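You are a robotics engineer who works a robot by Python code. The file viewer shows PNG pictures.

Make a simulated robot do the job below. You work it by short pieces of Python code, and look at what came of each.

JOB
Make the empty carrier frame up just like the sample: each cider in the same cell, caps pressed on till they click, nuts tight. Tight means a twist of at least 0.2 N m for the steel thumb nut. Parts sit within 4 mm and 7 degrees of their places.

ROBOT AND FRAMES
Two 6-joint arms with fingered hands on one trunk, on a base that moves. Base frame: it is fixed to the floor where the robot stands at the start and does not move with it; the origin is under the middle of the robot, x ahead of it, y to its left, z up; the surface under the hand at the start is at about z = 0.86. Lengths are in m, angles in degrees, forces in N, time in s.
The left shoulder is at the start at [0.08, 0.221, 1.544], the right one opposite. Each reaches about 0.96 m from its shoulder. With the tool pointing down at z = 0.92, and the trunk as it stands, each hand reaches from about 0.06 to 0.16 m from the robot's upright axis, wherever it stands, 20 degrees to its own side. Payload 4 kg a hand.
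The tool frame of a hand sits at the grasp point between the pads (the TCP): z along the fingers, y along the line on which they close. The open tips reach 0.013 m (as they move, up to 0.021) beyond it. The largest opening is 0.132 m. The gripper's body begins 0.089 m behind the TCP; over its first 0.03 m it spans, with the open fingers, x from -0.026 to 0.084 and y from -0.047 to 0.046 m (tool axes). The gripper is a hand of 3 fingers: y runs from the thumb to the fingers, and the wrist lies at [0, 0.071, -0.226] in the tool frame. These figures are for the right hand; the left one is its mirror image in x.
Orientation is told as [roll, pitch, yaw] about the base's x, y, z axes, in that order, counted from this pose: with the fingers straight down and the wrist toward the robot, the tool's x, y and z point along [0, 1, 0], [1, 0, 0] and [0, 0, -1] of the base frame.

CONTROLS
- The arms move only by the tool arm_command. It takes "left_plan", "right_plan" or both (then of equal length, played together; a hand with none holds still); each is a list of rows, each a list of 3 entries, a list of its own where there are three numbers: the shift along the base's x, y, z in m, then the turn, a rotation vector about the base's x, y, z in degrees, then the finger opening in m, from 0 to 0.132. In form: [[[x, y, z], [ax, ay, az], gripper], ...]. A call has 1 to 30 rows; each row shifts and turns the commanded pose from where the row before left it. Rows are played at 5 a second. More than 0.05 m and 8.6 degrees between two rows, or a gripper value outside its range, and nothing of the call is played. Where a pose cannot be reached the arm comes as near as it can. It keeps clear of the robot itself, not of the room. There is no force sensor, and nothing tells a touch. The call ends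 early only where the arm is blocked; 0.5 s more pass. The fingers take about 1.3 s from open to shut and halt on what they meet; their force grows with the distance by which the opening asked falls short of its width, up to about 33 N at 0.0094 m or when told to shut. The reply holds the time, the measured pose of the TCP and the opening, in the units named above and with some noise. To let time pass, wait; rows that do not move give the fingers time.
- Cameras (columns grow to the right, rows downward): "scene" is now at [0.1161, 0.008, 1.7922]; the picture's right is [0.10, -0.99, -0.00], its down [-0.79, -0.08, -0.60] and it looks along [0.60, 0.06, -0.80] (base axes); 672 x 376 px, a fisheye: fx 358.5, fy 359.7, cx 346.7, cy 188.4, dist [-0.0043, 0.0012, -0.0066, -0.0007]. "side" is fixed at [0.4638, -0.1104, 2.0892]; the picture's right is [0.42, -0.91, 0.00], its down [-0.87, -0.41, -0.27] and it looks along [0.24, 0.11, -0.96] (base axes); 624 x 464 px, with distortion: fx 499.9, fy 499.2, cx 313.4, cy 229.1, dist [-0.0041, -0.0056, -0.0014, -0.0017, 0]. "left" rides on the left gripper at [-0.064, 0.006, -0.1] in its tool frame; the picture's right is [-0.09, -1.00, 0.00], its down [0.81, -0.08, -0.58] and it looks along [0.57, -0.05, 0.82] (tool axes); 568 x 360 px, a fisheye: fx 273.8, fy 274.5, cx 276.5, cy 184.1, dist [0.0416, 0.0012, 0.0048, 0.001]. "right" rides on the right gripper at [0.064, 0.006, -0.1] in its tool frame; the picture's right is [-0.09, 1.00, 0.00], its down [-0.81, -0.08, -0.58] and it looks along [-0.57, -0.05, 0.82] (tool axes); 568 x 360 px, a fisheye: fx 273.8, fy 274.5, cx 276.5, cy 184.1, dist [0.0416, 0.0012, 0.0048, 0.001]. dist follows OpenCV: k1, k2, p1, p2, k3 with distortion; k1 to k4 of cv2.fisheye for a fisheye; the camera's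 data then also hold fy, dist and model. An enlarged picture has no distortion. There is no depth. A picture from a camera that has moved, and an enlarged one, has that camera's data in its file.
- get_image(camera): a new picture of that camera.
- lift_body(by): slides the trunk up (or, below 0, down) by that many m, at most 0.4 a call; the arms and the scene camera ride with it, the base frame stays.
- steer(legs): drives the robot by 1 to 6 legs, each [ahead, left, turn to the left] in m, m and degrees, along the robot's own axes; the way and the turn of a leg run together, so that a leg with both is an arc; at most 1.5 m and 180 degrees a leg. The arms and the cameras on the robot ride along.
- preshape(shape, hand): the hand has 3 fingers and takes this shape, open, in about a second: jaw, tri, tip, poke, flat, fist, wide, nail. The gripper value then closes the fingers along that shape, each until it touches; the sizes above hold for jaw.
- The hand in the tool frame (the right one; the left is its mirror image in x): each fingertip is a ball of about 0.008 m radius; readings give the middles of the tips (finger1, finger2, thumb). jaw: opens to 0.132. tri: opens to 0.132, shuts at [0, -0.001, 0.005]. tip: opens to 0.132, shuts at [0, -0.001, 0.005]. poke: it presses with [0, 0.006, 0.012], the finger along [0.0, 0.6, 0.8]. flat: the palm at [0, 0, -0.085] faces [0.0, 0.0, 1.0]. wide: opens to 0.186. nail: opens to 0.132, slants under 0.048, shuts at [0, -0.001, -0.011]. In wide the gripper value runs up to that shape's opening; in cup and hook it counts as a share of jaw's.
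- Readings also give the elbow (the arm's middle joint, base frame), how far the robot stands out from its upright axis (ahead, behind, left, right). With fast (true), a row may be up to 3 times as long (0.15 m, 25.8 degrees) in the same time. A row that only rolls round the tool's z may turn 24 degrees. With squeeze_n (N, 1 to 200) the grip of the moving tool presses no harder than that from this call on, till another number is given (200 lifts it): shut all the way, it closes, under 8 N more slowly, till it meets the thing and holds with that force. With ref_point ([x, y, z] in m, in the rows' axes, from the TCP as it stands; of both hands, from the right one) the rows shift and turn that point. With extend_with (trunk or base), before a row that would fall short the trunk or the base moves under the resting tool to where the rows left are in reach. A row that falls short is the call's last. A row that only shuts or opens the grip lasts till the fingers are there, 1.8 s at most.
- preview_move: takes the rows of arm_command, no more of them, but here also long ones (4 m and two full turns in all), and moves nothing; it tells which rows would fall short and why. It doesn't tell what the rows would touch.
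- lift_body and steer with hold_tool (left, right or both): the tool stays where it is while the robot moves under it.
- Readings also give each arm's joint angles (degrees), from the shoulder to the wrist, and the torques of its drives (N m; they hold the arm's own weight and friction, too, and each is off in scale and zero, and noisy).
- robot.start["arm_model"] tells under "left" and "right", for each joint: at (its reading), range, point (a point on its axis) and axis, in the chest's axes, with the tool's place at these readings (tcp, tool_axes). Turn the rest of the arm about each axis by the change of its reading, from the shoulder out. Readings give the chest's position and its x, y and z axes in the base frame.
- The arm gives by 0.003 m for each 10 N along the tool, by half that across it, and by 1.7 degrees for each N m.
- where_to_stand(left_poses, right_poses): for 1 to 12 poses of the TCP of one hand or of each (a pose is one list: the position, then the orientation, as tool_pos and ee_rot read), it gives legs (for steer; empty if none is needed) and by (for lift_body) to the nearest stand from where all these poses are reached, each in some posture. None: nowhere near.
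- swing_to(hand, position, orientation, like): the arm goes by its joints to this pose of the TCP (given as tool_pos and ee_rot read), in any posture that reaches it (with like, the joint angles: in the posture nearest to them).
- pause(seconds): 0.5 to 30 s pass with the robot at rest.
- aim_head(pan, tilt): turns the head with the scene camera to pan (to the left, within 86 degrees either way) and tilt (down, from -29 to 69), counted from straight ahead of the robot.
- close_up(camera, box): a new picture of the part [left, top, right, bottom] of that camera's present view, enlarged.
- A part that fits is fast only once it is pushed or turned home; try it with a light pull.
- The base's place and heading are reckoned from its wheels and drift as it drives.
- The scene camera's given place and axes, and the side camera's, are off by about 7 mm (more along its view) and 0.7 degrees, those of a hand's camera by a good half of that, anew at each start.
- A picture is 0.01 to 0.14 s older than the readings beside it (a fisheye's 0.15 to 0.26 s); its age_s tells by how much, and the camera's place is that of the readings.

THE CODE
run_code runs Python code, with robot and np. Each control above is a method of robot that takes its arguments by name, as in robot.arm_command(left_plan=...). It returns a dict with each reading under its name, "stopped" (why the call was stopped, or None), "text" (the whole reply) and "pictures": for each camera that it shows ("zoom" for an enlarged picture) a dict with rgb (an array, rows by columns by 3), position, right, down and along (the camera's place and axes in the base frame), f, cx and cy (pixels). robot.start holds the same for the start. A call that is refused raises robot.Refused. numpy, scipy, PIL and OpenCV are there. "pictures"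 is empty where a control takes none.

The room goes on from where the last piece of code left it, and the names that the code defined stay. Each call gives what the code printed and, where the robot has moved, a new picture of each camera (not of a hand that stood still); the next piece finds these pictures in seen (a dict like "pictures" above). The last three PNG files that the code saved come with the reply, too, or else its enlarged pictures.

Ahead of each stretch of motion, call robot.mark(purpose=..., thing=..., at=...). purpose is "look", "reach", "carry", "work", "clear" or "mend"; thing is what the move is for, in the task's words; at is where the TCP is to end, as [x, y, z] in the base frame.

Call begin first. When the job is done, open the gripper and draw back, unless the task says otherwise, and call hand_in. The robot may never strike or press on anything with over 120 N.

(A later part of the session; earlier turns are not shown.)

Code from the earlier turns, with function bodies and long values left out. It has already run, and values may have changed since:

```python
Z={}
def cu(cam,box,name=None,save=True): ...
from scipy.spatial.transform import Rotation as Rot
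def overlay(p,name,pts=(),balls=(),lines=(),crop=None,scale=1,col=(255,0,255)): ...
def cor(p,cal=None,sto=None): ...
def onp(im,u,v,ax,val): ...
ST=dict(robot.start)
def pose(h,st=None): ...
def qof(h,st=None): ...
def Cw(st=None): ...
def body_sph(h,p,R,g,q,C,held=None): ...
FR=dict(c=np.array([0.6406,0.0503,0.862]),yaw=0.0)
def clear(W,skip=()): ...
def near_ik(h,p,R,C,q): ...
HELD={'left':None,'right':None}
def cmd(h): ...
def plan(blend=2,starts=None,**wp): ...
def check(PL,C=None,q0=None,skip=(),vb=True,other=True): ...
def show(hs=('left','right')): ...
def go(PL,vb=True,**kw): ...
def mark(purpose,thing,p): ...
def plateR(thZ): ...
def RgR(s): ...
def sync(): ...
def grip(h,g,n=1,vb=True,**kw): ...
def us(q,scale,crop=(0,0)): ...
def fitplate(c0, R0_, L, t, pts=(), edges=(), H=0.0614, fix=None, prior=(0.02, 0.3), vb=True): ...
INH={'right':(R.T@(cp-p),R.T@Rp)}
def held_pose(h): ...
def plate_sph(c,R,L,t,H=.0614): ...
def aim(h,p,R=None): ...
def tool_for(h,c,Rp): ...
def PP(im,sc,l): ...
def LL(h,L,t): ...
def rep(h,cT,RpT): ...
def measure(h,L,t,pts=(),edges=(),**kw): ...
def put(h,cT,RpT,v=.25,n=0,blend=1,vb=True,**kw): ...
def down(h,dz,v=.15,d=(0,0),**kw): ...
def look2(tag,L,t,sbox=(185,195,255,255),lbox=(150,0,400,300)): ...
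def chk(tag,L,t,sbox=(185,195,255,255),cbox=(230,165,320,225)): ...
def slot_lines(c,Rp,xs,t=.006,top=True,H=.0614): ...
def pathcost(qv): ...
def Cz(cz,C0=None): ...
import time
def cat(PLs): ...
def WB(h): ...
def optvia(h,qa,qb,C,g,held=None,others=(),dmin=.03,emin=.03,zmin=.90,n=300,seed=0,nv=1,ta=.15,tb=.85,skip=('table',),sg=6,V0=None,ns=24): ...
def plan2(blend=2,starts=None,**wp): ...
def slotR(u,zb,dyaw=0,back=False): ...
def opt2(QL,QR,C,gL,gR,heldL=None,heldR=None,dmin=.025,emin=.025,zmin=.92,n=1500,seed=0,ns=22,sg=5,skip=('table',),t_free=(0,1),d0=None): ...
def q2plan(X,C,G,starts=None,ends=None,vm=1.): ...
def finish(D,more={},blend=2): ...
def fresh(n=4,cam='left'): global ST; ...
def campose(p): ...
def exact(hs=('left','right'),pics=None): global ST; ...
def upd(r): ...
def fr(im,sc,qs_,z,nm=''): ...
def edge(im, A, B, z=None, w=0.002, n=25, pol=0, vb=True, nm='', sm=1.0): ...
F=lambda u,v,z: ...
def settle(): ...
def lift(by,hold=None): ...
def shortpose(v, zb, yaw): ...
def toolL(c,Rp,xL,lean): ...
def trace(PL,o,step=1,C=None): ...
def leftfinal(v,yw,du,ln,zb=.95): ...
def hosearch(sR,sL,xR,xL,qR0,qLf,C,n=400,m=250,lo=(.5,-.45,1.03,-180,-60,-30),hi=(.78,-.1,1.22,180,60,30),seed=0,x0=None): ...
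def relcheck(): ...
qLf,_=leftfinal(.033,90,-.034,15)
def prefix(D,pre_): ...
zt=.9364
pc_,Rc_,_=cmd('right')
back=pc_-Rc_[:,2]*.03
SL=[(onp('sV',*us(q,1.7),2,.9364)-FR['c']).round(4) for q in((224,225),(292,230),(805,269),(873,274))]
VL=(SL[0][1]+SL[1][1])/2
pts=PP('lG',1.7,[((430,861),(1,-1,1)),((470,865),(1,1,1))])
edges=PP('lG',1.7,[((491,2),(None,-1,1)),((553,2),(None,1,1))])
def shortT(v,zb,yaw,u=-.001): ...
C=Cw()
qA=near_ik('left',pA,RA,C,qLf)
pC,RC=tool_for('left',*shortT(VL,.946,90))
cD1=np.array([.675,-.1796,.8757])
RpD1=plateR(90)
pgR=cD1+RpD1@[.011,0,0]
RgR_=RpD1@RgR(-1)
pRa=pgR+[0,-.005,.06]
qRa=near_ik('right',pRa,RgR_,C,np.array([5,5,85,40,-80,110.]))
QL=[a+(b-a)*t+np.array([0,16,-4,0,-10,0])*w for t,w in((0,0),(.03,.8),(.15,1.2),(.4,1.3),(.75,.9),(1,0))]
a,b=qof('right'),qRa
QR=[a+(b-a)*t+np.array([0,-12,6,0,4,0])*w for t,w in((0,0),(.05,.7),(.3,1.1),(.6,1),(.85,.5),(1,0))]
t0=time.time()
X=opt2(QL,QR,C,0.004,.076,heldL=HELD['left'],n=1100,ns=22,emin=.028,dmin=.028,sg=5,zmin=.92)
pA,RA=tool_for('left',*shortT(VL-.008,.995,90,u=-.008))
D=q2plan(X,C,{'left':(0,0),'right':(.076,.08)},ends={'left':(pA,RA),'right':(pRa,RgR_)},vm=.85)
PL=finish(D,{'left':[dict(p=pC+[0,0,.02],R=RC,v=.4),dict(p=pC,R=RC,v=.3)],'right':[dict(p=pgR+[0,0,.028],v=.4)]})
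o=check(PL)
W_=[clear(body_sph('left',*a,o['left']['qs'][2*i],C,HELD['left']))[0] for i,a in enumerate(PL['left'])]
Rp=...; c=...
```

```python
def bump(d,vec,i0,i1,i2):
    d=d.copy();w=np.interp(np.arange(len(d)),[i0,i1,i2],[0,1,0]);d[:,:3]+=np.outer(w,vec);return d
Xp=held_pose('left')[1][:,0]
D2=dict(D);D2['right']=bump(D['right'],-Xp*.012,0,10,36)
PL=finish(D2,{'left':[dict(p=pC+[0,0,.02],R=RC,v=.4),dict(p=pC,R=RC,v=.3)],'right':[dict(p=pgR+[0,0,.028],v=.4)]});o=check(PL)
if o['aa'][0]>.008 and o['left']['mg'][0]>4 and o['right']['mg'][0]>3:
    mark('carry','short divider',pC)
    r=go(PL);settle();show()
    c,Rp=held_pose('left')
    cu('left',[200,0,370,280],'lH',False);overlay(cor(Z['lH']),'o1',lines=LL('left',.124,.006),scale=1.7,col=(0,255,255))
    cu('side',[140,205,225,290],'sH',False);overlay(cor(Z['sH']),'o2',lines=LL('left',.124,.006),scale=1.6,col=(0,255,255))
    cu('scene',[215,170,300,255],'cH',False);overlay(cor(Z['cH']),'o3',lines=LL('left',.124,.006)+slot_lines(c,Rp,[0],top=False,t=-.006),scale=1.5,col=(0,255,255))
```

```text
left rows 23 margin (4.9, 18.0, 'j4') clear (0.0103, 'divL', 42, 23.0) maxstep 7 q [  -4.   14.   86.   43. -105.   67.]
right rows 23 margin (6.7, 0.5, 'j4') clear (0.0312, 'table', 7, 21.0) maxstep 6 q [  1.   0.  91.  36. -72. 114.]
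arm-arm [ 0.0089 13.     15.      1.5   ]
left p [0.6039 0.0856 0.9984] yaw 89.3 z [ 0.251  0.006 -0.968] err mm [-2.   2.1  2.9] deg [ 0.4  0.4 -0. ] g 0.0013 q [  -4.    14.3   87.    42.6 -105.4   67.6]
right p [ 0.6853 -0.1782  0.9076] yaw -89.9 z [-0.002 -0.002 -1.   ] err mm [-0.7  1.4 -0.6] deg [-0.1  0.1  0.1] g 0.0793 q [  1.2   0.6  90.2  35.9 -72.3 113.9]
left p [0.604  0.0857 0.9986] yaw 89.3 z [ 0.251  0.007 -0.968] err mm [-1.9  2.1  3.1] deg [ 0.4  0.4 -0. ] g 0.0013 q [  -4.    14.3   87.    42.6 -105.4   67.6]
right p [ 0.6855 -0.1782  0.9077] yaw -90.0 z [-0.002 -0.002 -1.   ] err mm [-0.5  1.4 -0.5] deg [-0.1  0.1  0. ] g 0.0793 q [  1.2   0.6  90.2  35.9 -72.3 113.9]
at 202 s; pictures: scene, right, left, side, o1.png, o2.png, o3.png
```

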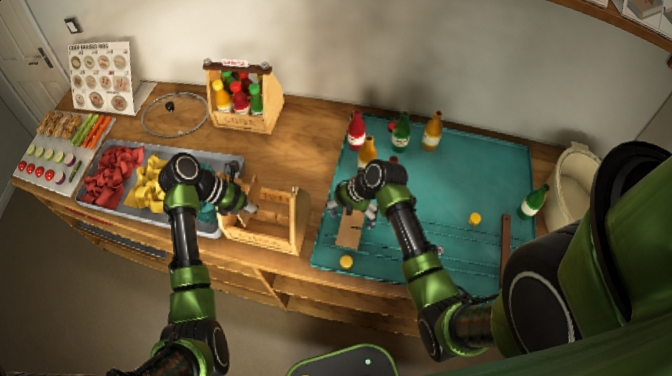

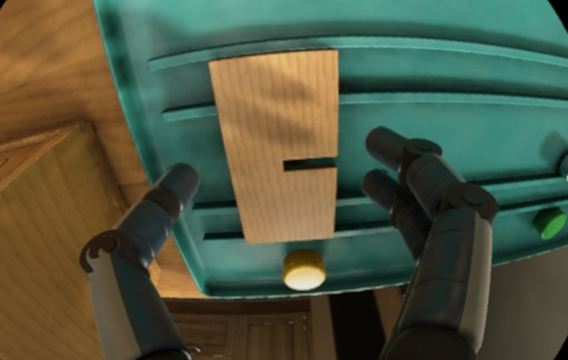

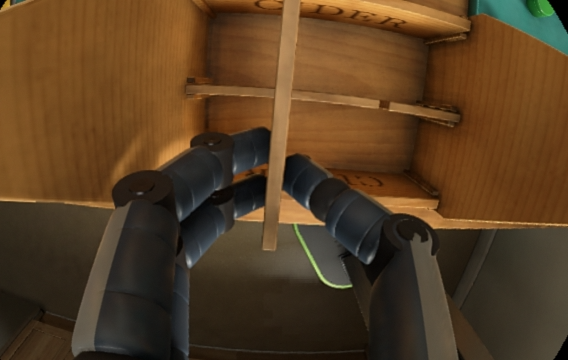

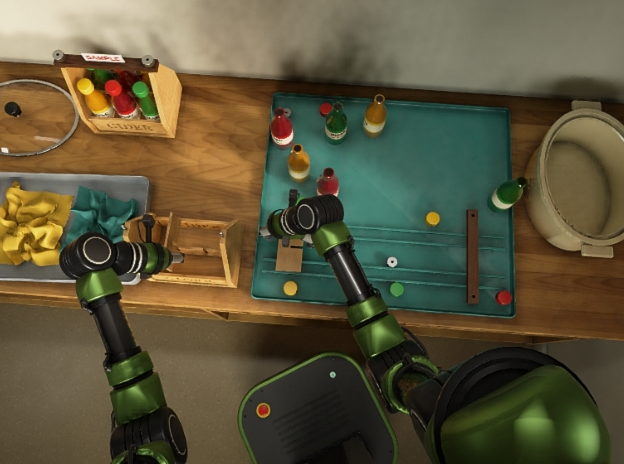

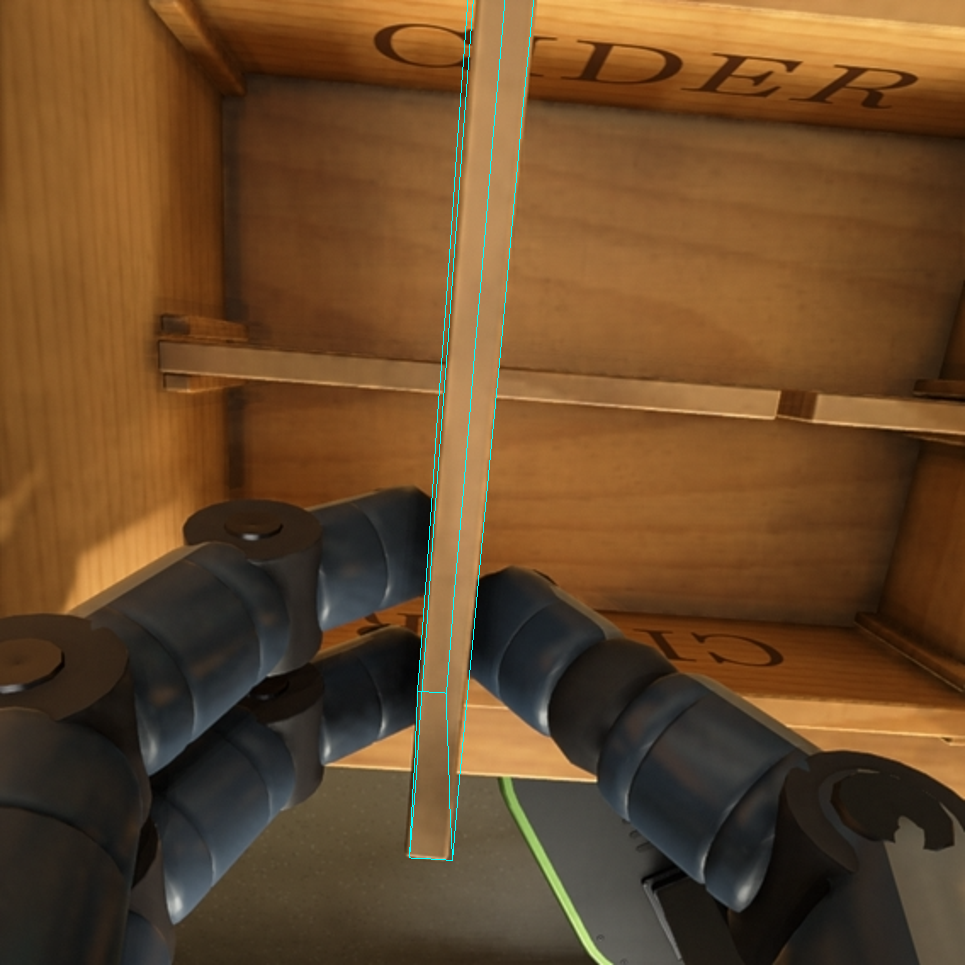

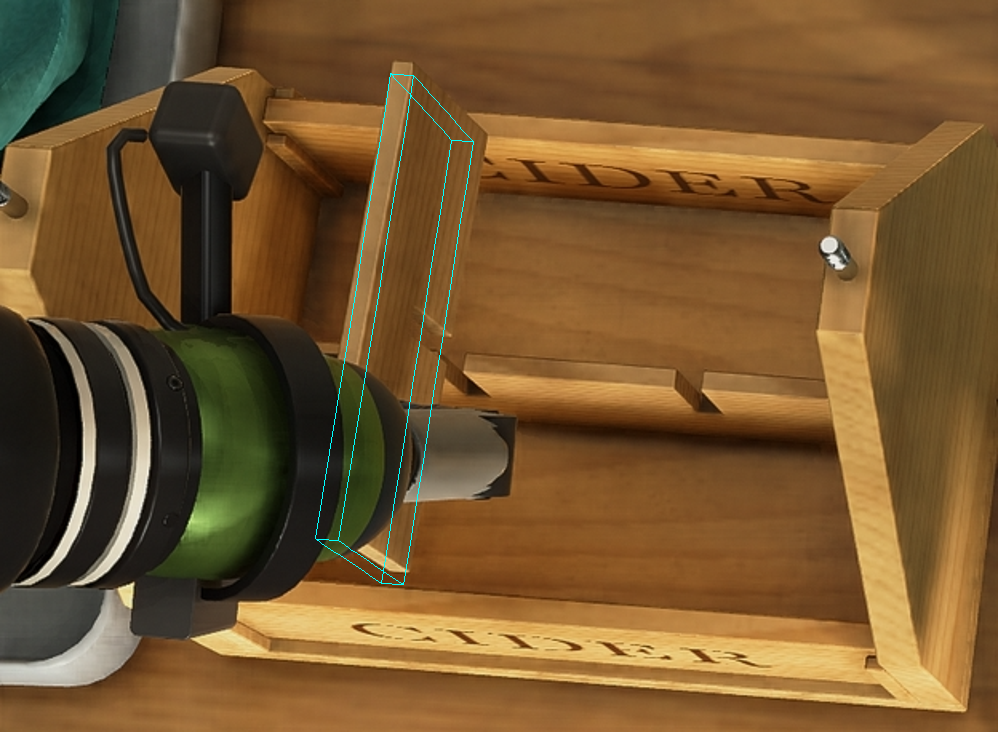

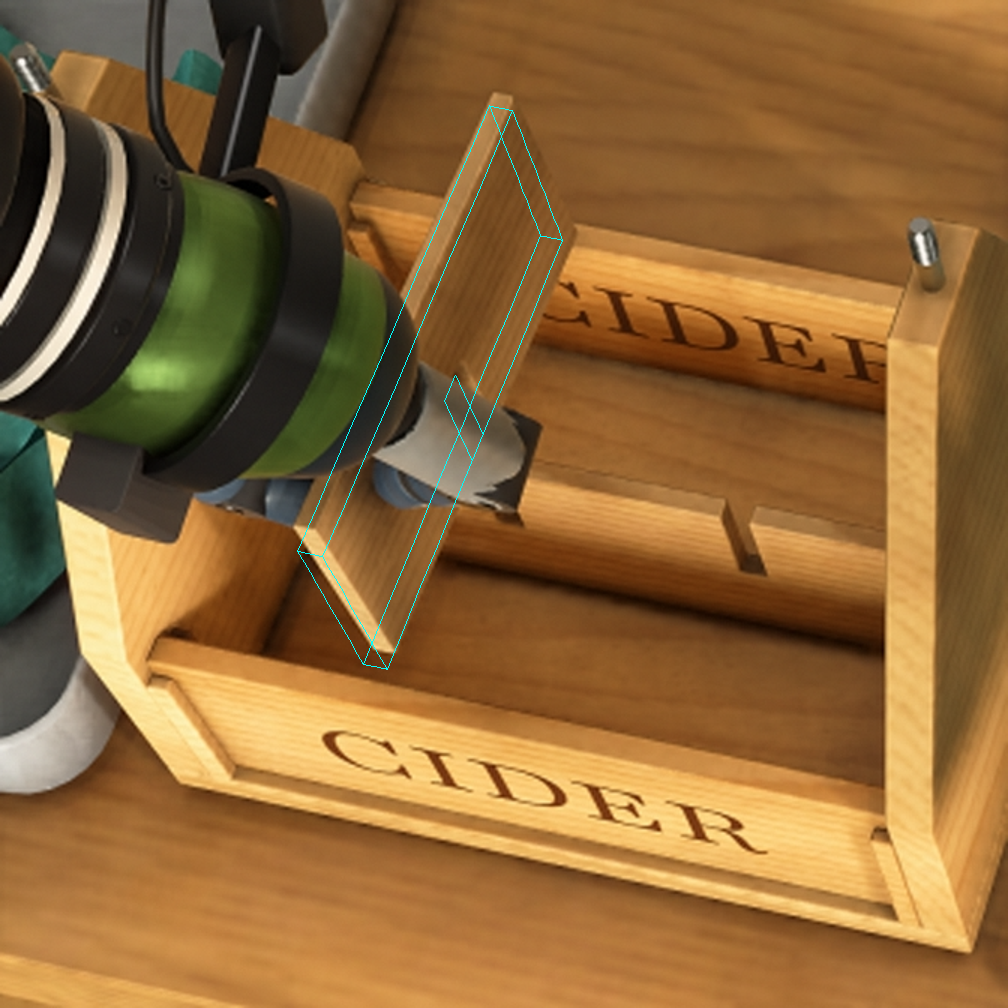

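```python
ptsL=PP('lH',1.7,[((408,856),(1,-1,1)),((449,859),(1,1,1))]);edL=PP('lH',1.7,[((476,2),(None,-1,1)),((535,2),(None,1,1))])
ptsS=PP('sH',1.6,[((393,62),(-1,-1,1)),((413,63),(-1,1,1)),((488,131),(-1,1,-1)),((408,572),(1,1,-1)),((387,570),(1,-1,-1))]);edS=PP('sH',1.6,[((338,352),(None,-1,1)),((446,370),(None,1,-1))])
ptsC=PP('cH',1.5,[((494,93),(-1,-1,1)),((514,95),(-1,1,1)),((576,226),(-1,1,-1)),((299,528),(1,-1,1)),((321,532),(1,1,1)),((373,650),(1,-1,-1)),((395,654),(1,1,-1))])
p,R=pose('left');c0_,R0c=held_pose('left')
for nm,pp,ee in(('LS',ptsL+ptsS,edL+edS),('C',ptsC,[]),('LSC',ptsL+ptsS+ptsC,edL+edS)):
    c,Rp=fitplate(c0_,R0c,.124,.006,pts=pp,edges=ee,prior=(.005,.05),H=.0618)
    print(nm,R.T@(c-p),'rot world',np.degrees(Rot.from_matrix(Rp@shortT(VL,.946,90)[1].T).as_rotvec()).round(2),c-FR['c'])
print('check frame in scene',[(onp('cH',*us(q,1.5),2,.9364)-FR['c']).round(4) for q in((724,499),(756,506))])
print('check frame in left',[(onp('lH',*us(q,1.7),2,.9364)-FR['c']).round(4) for q in((780,391),(818,394),(776,419),(813,422),(160,340),(161,373))])
```

```text
res mm [ 0.6 -0.1 -0.4  0.2  0.1 -0.2  0.3 -0.5 -0.1 -0.3 -0.3 -0.2  0.5 -0.   0.1 -0.5  0.4  0.  -0.3  0.4  0.1 -0.1 -0.5 -0.4  0.3] sd [0.14 0.12 0.29 0.2  0.31 0.12]
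LS [-0.0304 -0.0008  0.0237] rot world [-2.62  0.58 -0.82] [-0.0003  0.0337  0.1208]
res mm [ 0.4 -0.6 -0.  -0.3 -0.2 -0.3 -0.1  0.8  0.3  0.2  0.3  0.2 -0.3  0.4  0.1  0.1 -0.4 -0.1 -0.1 -0.3 -0.2] sd [0.75 0.69 1.61 0.24 0.2  0.15]
C [-0.0315  0.0011  0.0282] rot world [-2.23  1.   -0.43] [0.0018 0.0356 0.1168]
res mm [ 0.3 -0.2 -0.2 -0.  -0.   0.   0.4 -0.7 -0.1 -0.2 -0.6 -0.3  0.8  0.1  0.2 -0.5  0.3  0.  -0.3  0.4  0.1  0.4 -0.8 -0.2 -0.4 -0.5 -0.4 -0.4  0.7
  0.1  0.5  0.5  0.4 -0.1  0.6  0.2  0.1 -0.   0.  -0.2  0.1 -0.1  0.  -0.3 -0.5  0.4] sd [0.1  0.1  0.22 0.15 0.15 0.09]
LSC [-0.0306 -0.0007  0.0238] rot world [-2.45  1.06 -0.55] [-0.0001  0.0338  0.1208]
check frame in scene [array([ 0.0021, -0.0279,  0.0739]), array([ 0.002 , -0.0364,  0.0739])]
check frame in left [array([ 0.0004, -0.0302,  0.0739]), array([ 0.0004, -0.038 ,  0.0739]), array([-0.005 , -0.0306,  0.0739]), array([-0.005 , -0.0383,  0.0739]), array([0.0003, 0.0939, 0.0739]), array([-0.0059,  0.094 ,  0.0739])]
at 202 s; pictures: none, as the robot has not moved
```

```python
Rp=Rot.from_rotvec(np.radians([-2.55,.85,-.65])).as_matrix()@shortT(VL,.946,90)[1];c=FR['c']+[-.0002,.0337,.1208]
INH['left']=(R.T@(c-p),R.T@Rp);HELD['left']=plate_sph(*INH['left'],.124,.006)
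cT,RpT=shortT(VL,.941,90,u=-.0009)
mark('carry','short divider',tool_for('left',cT,RpT)[0])
put('left',cT,RpT,v=.2);settle();rep('left',cT,RpT)
def lookS(tag,sbox=(145,210,215,285),cbox=(225,172,295,250)):
    c,Rp=held_pose('left')
    cu('left',[200,0,400,280],'l'+tag,False);overlay(cor(Z['l'+tag]),'o1',lines=LL('left',.124,.006),scale=1.7,col=(0,255,255))
    cu('side',sbox,'s'+tag,False);overlay(cor(Z['s'+tag]),'o2',lines=LL('left',.124,.006),scale=1.7,col=(0,255,255))
    cu('scene',cbox,'c'+tag,False);overlay(cor(Z['c'+tag]),'o3',lines=LL('left',.124,.006),scale=1.5,col=(0,255,255))
lookS('I')
```

```text
left p [0.6044 0.0841 0.986 ] yaw 90.0 z [ 0.269  0.048 -0.962] err mm [-0.6  2.3  2.4] deg [ 0.1  0.1 -0.1] g 0.0013 q [  -4.8   12.7   87.4   40.5 -102.1   66.1]
  part off target mm [ 1.4  0.1 -0.5] deg [-0.29 -0.25 -0.02]
  part off target mm [ 1.1 -0.  -0.4] deg [-0.3  -0.25 -0.03]
at 204 s; pictures: scene, left, side, o1.png, o2.png, o3.png
```

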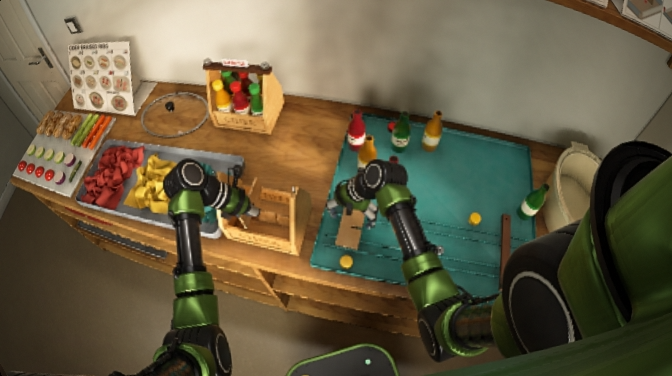

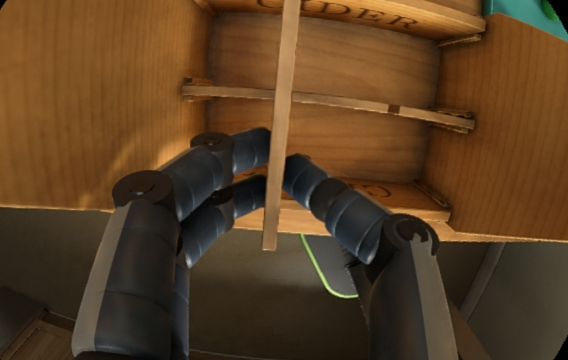

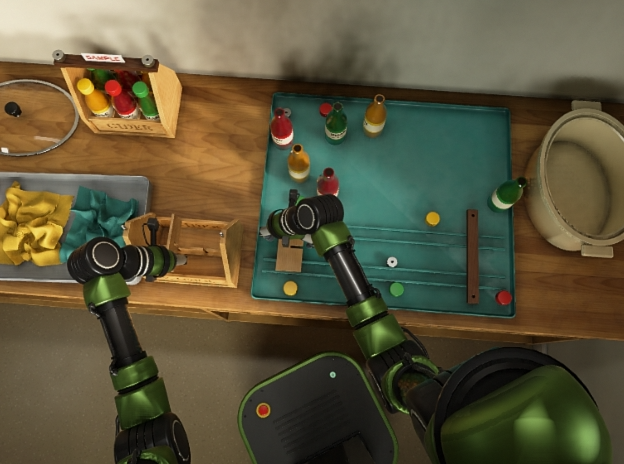

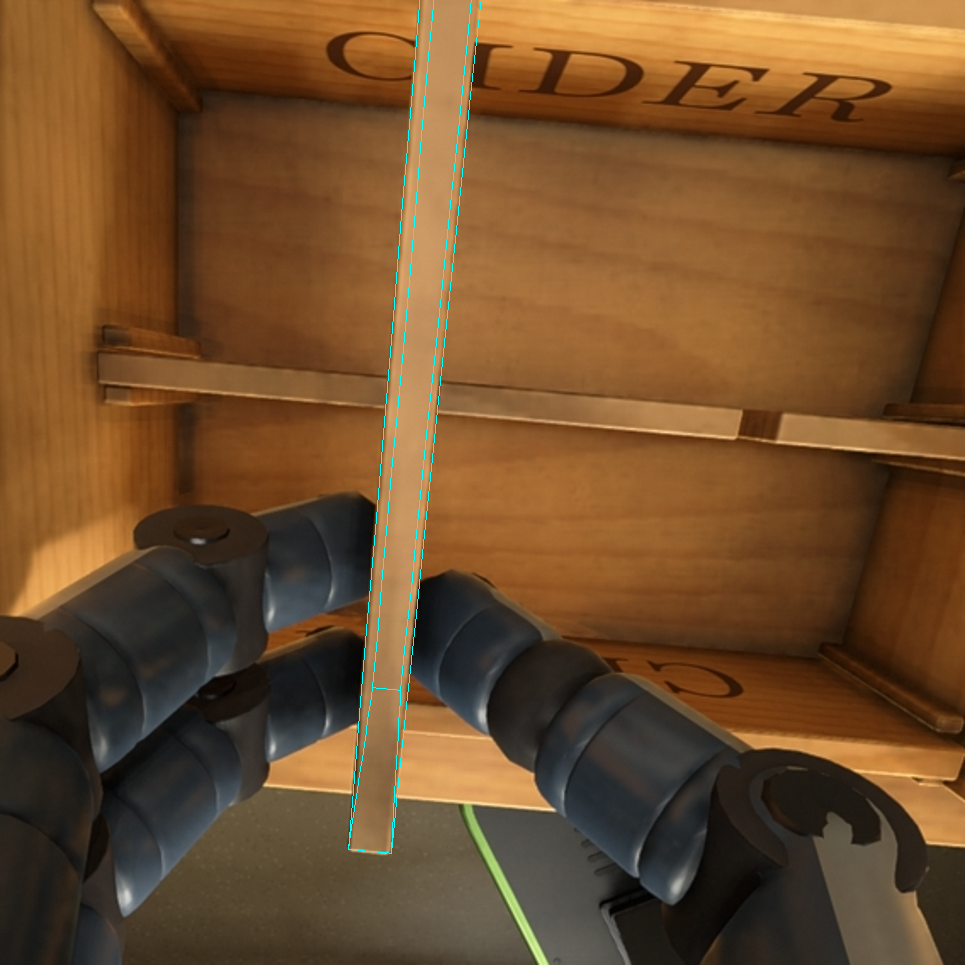

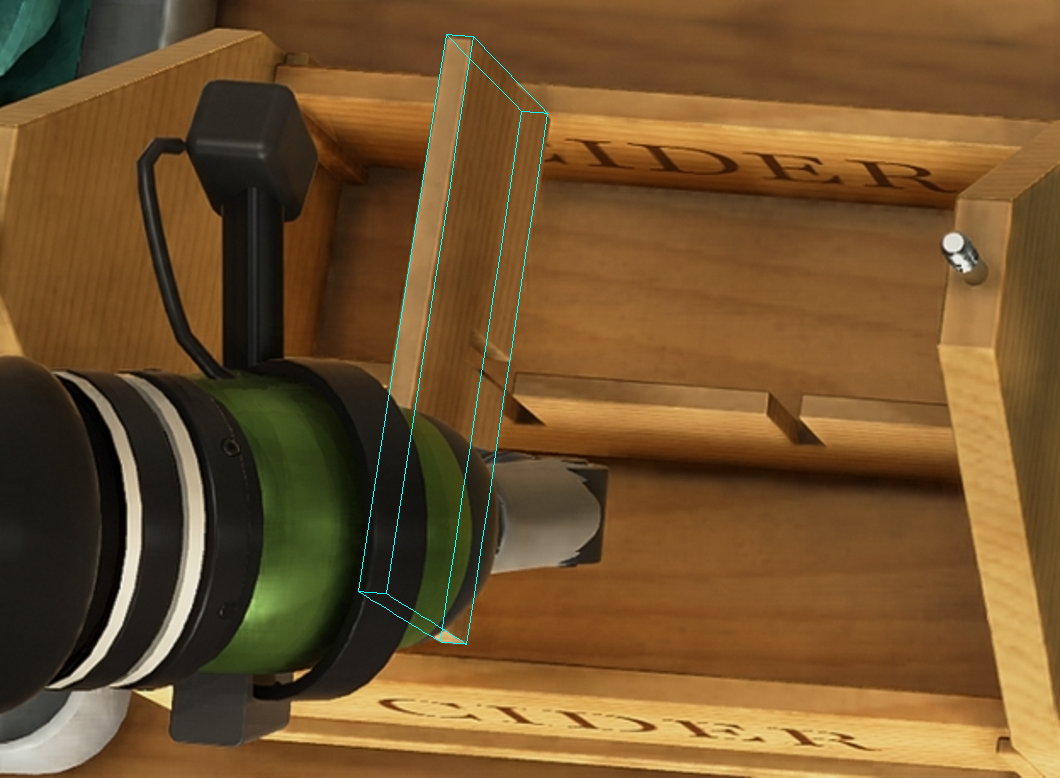

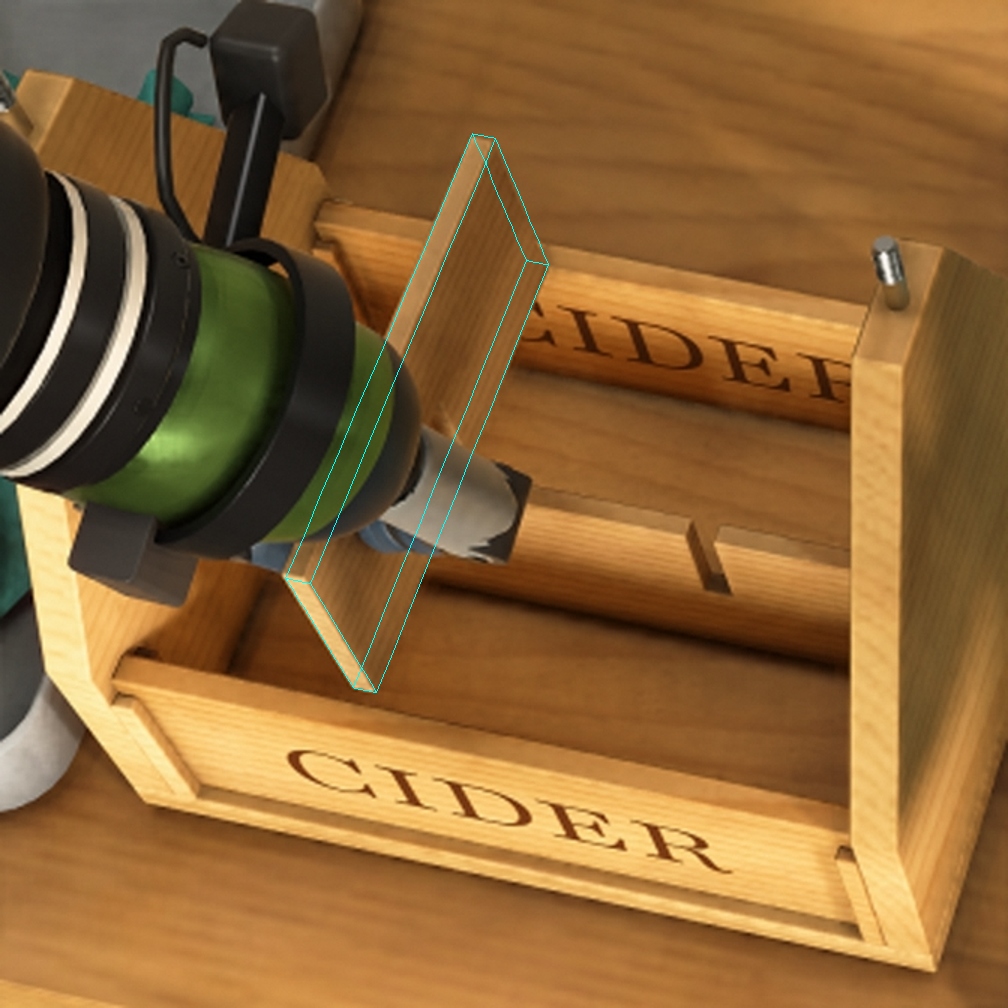

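```python
pc_,Rc_,_=cmd('left')
mark('carry','short divider',pc_+[0,0,-.068])
PL=plan(blend=1,left=[dict(p=pc_+[-.0007,0,-.0015],n=1.5),dict(p=pc_+[-.0007,0,-.0105],v=.1)])
r=go(PL);settle();show(['left']);rep('left',*shortT(VL,.930,90,u=-.0009))
lookS('J')
```

```text
left p [0.602  0.0831 0.9757] yaw 89.9 z [ 0.269  0.046 -0.962] err mm [-2.3  1.4  2.6] deg [ 0.   0.1 -0.1] g 0.0018 q [  -4.8   12.4   86.    40.3 -100.9   65. ]
left p [0.6018 0.0831 0.9756] yaw 90.0 z [ 0.269  0.046 -0.962] err mm [-2.5  1.3  2.5] deg [ 0.   0.1 -0.1] g 0.0018 q [  -4.8   12.4   86.    40.3 -100.9   65. ]
  part off target mm [-1.2 -1.   0.1] deg [-0.38 -0.23 -0.05]
at 206 s; pictures: scene, left, side, o1.png, o2.png, o3.png
```

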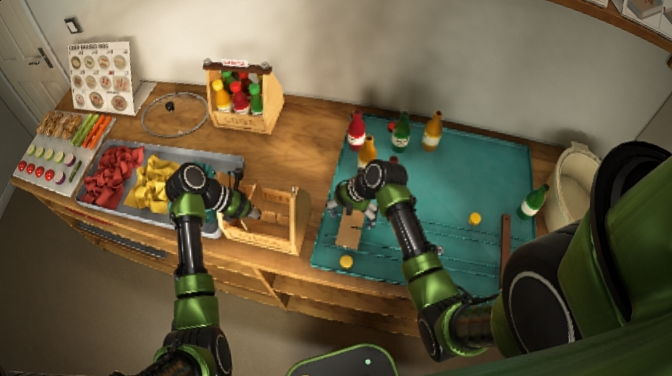

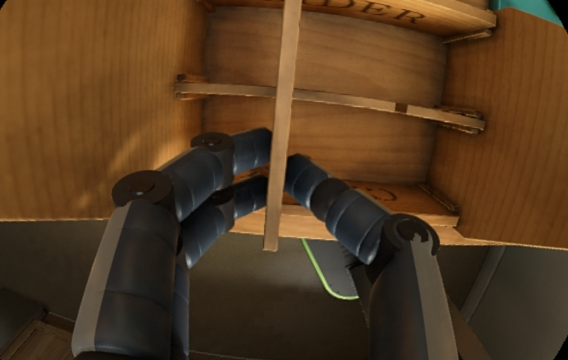

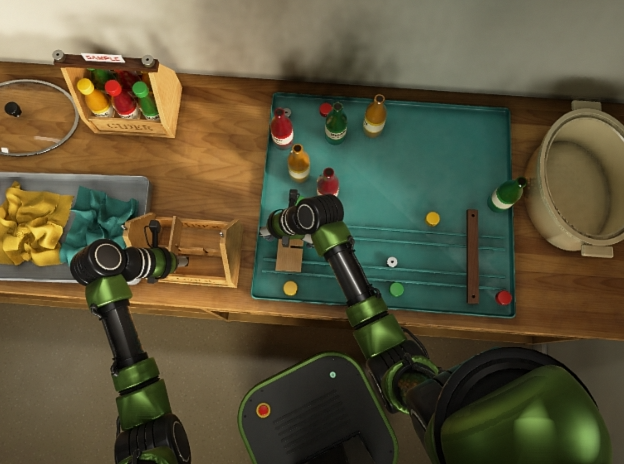

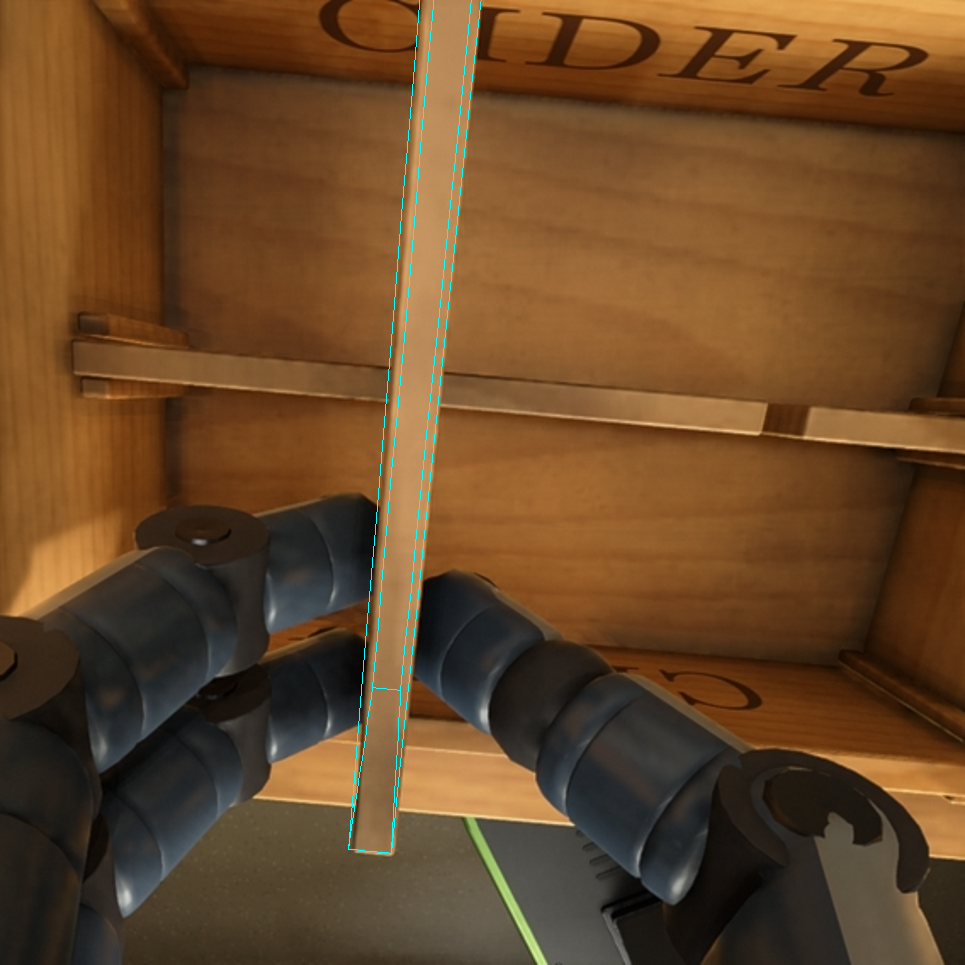

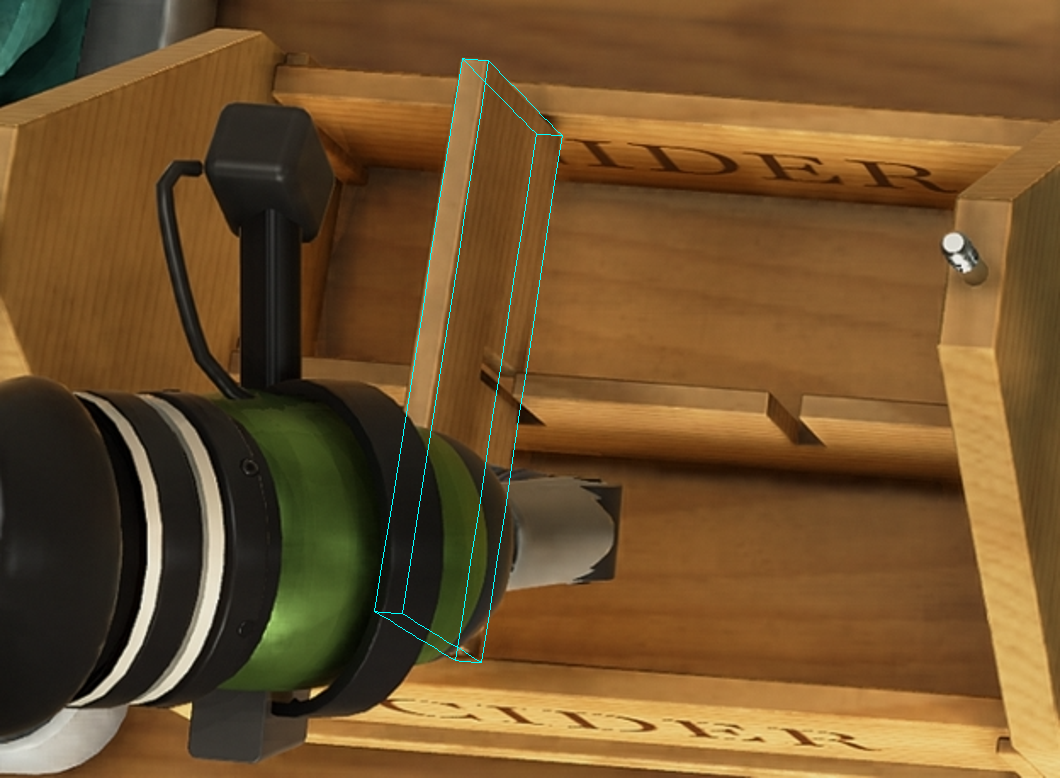

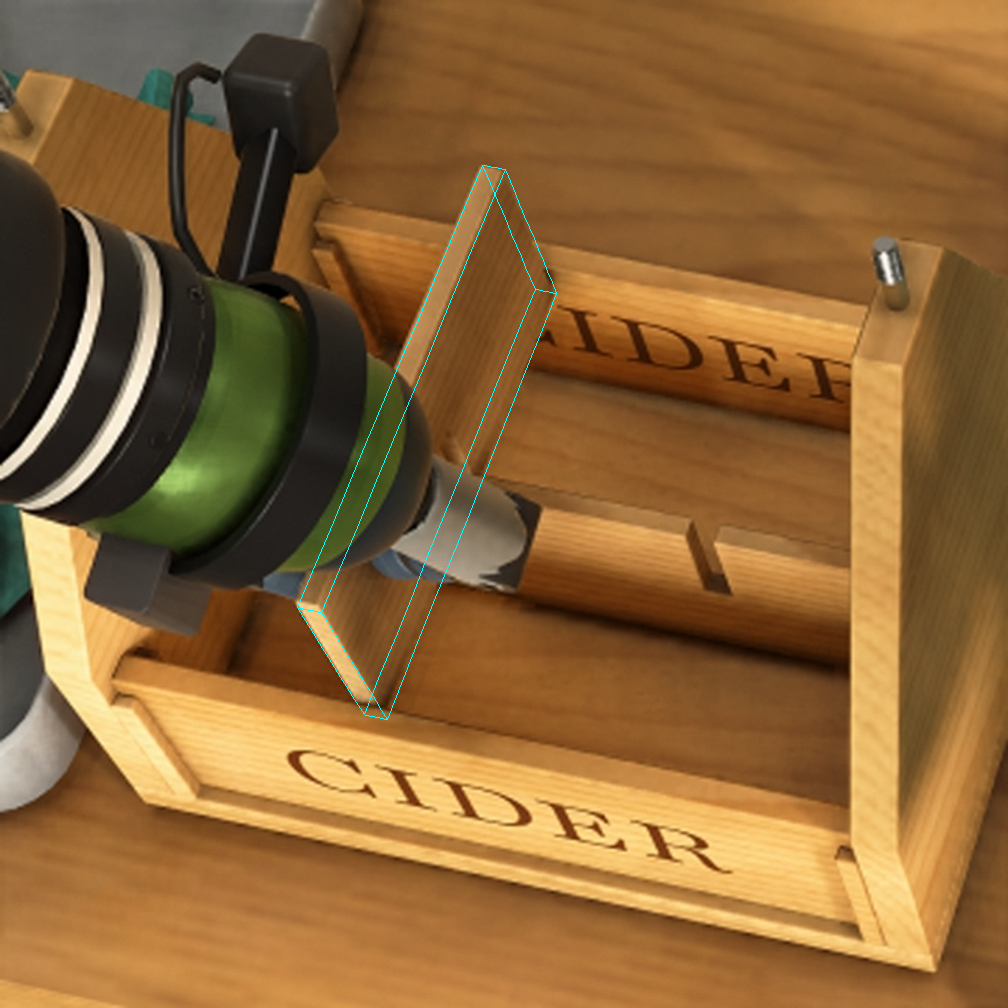

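```python
r=down('left',.021,v=.15,d=(.0005,.0004));settle();show(['left']);rep('left',*shortT(VL,.909,90,u=-.0007))
lookS('K')
```

```text
left p [0.6038 0.0839 0.9525] yaw 89.9 z [ 0.269  0.047 -0.962] err mm [-1.   1.7  0.4] deg [ 0.1  0.1 -0.1] g 0.0018 q [ -4.9  12.4  82.3  39.9 -98.   62.7]
left p [0.6039 0.0838 0.9525] yaw 89.9 z [ 0.269  0.047 -0.962] err mm [-0.9  1.6  0.4] deg [ 0.1  0.1 -0.1] g 0.0018 q [ -4.9  12.4  82.3  39.9 -98.   62.7]
  part off target mm [ 0.6 -0.3 -2. ] deg [-0.31 -0.24 -0.1 ]
at 208 s; pictures: scene, left, side, o1.png, o2.png, o3.png
```

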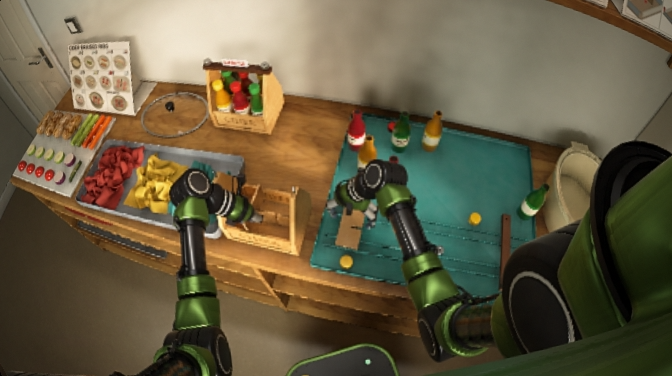

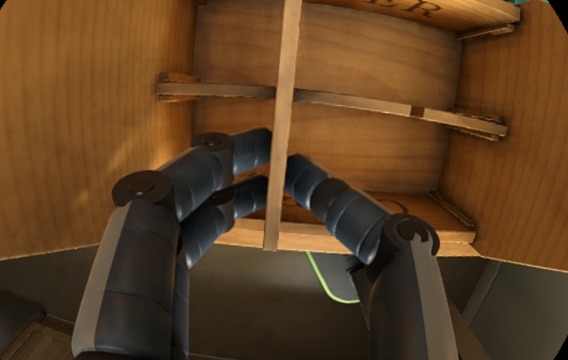

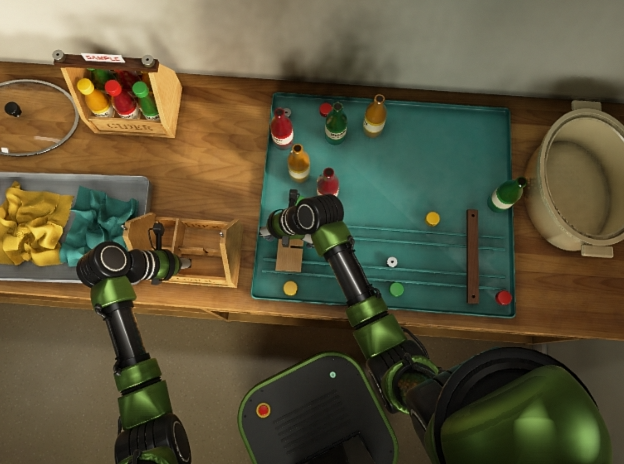

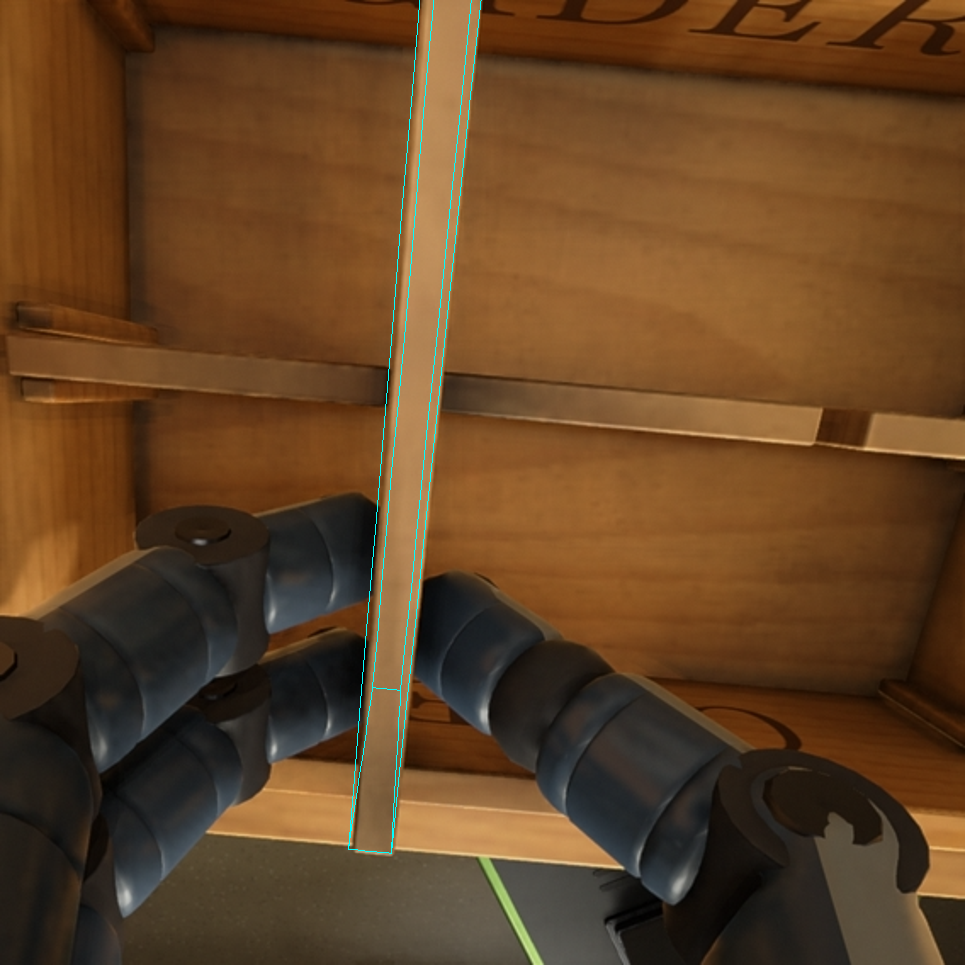

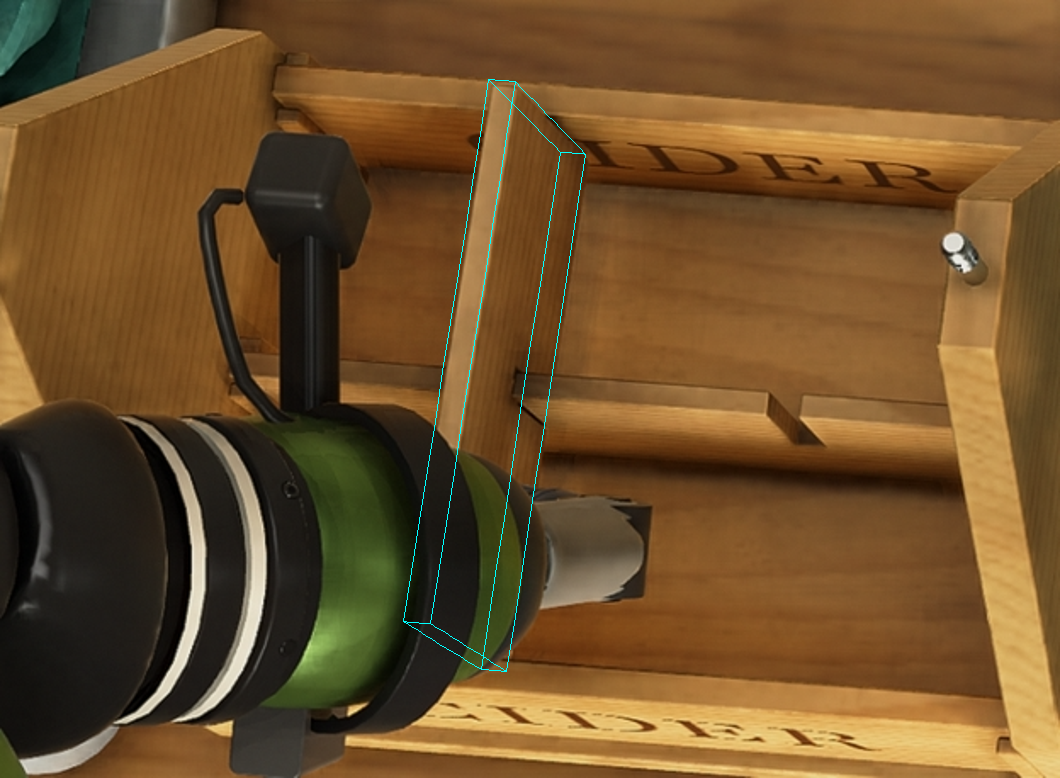

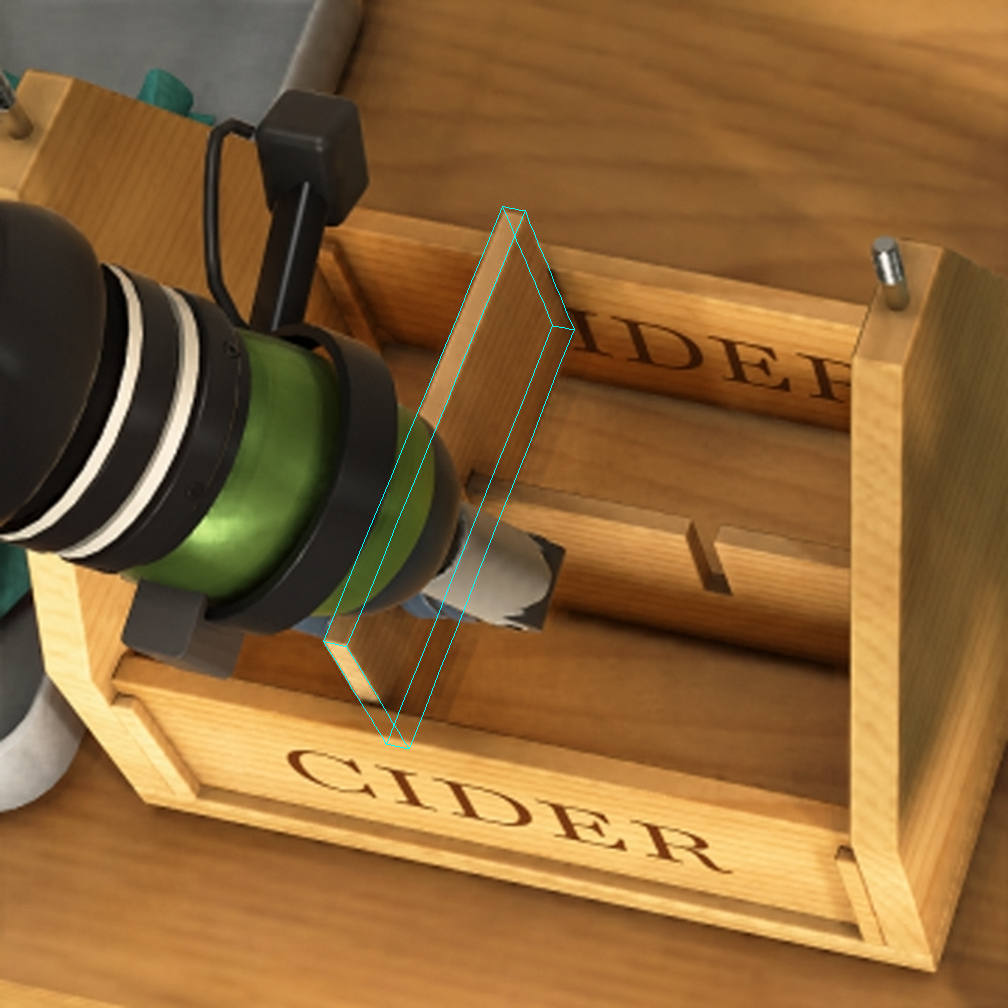

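```python
r=down('left',.008,v=.12)
ez=(pose('left')[0]-cmd('left')[0])[2]
if ez<.0032:
    r=down('left',.027,v=.18)
settle();show(['left']);rep('left',*shortT(VL,.8745,90,u=-.0007))
lookS('L')
```

```text
left p [0.6027 0.0823 0.9457] yaw 89.9 z [ 0.269  0.044 -0.962] err mm [-2.2  0.2  1.5] deg [-0.   0.1 -0.2] g 0.0018 q [ -5.   12.4  80.9  39.8 -96.9  61.8]
left p [0.6035 0.0832 0.9217] yaw 89.9 z [ 0.273  0.047 -0.961] err mm [-1.3  1.   4.6] deg [ 0.1 -0.1 -0.2] g 0.002 q [ -4.9  13.   76.1  39.6 -93.6  58.9]
left p [0.6036 0.0832 0.9217] yaw 89.9 z [ 0.273  0.047 -0.961] err mm [-1.3  1.   4.6] deg [ 0.1 -0.1 -0.2] g 0.002 q [ -4.9  13.   76.1  39.6 -93.6  58.9]
  part off target mm [ 0.4 -0.9  1.8] deg [-0.29 -0.47 -0.16]
at 211 s; pictures: scene, left, side, o1.png, o2.png, o3.png
```

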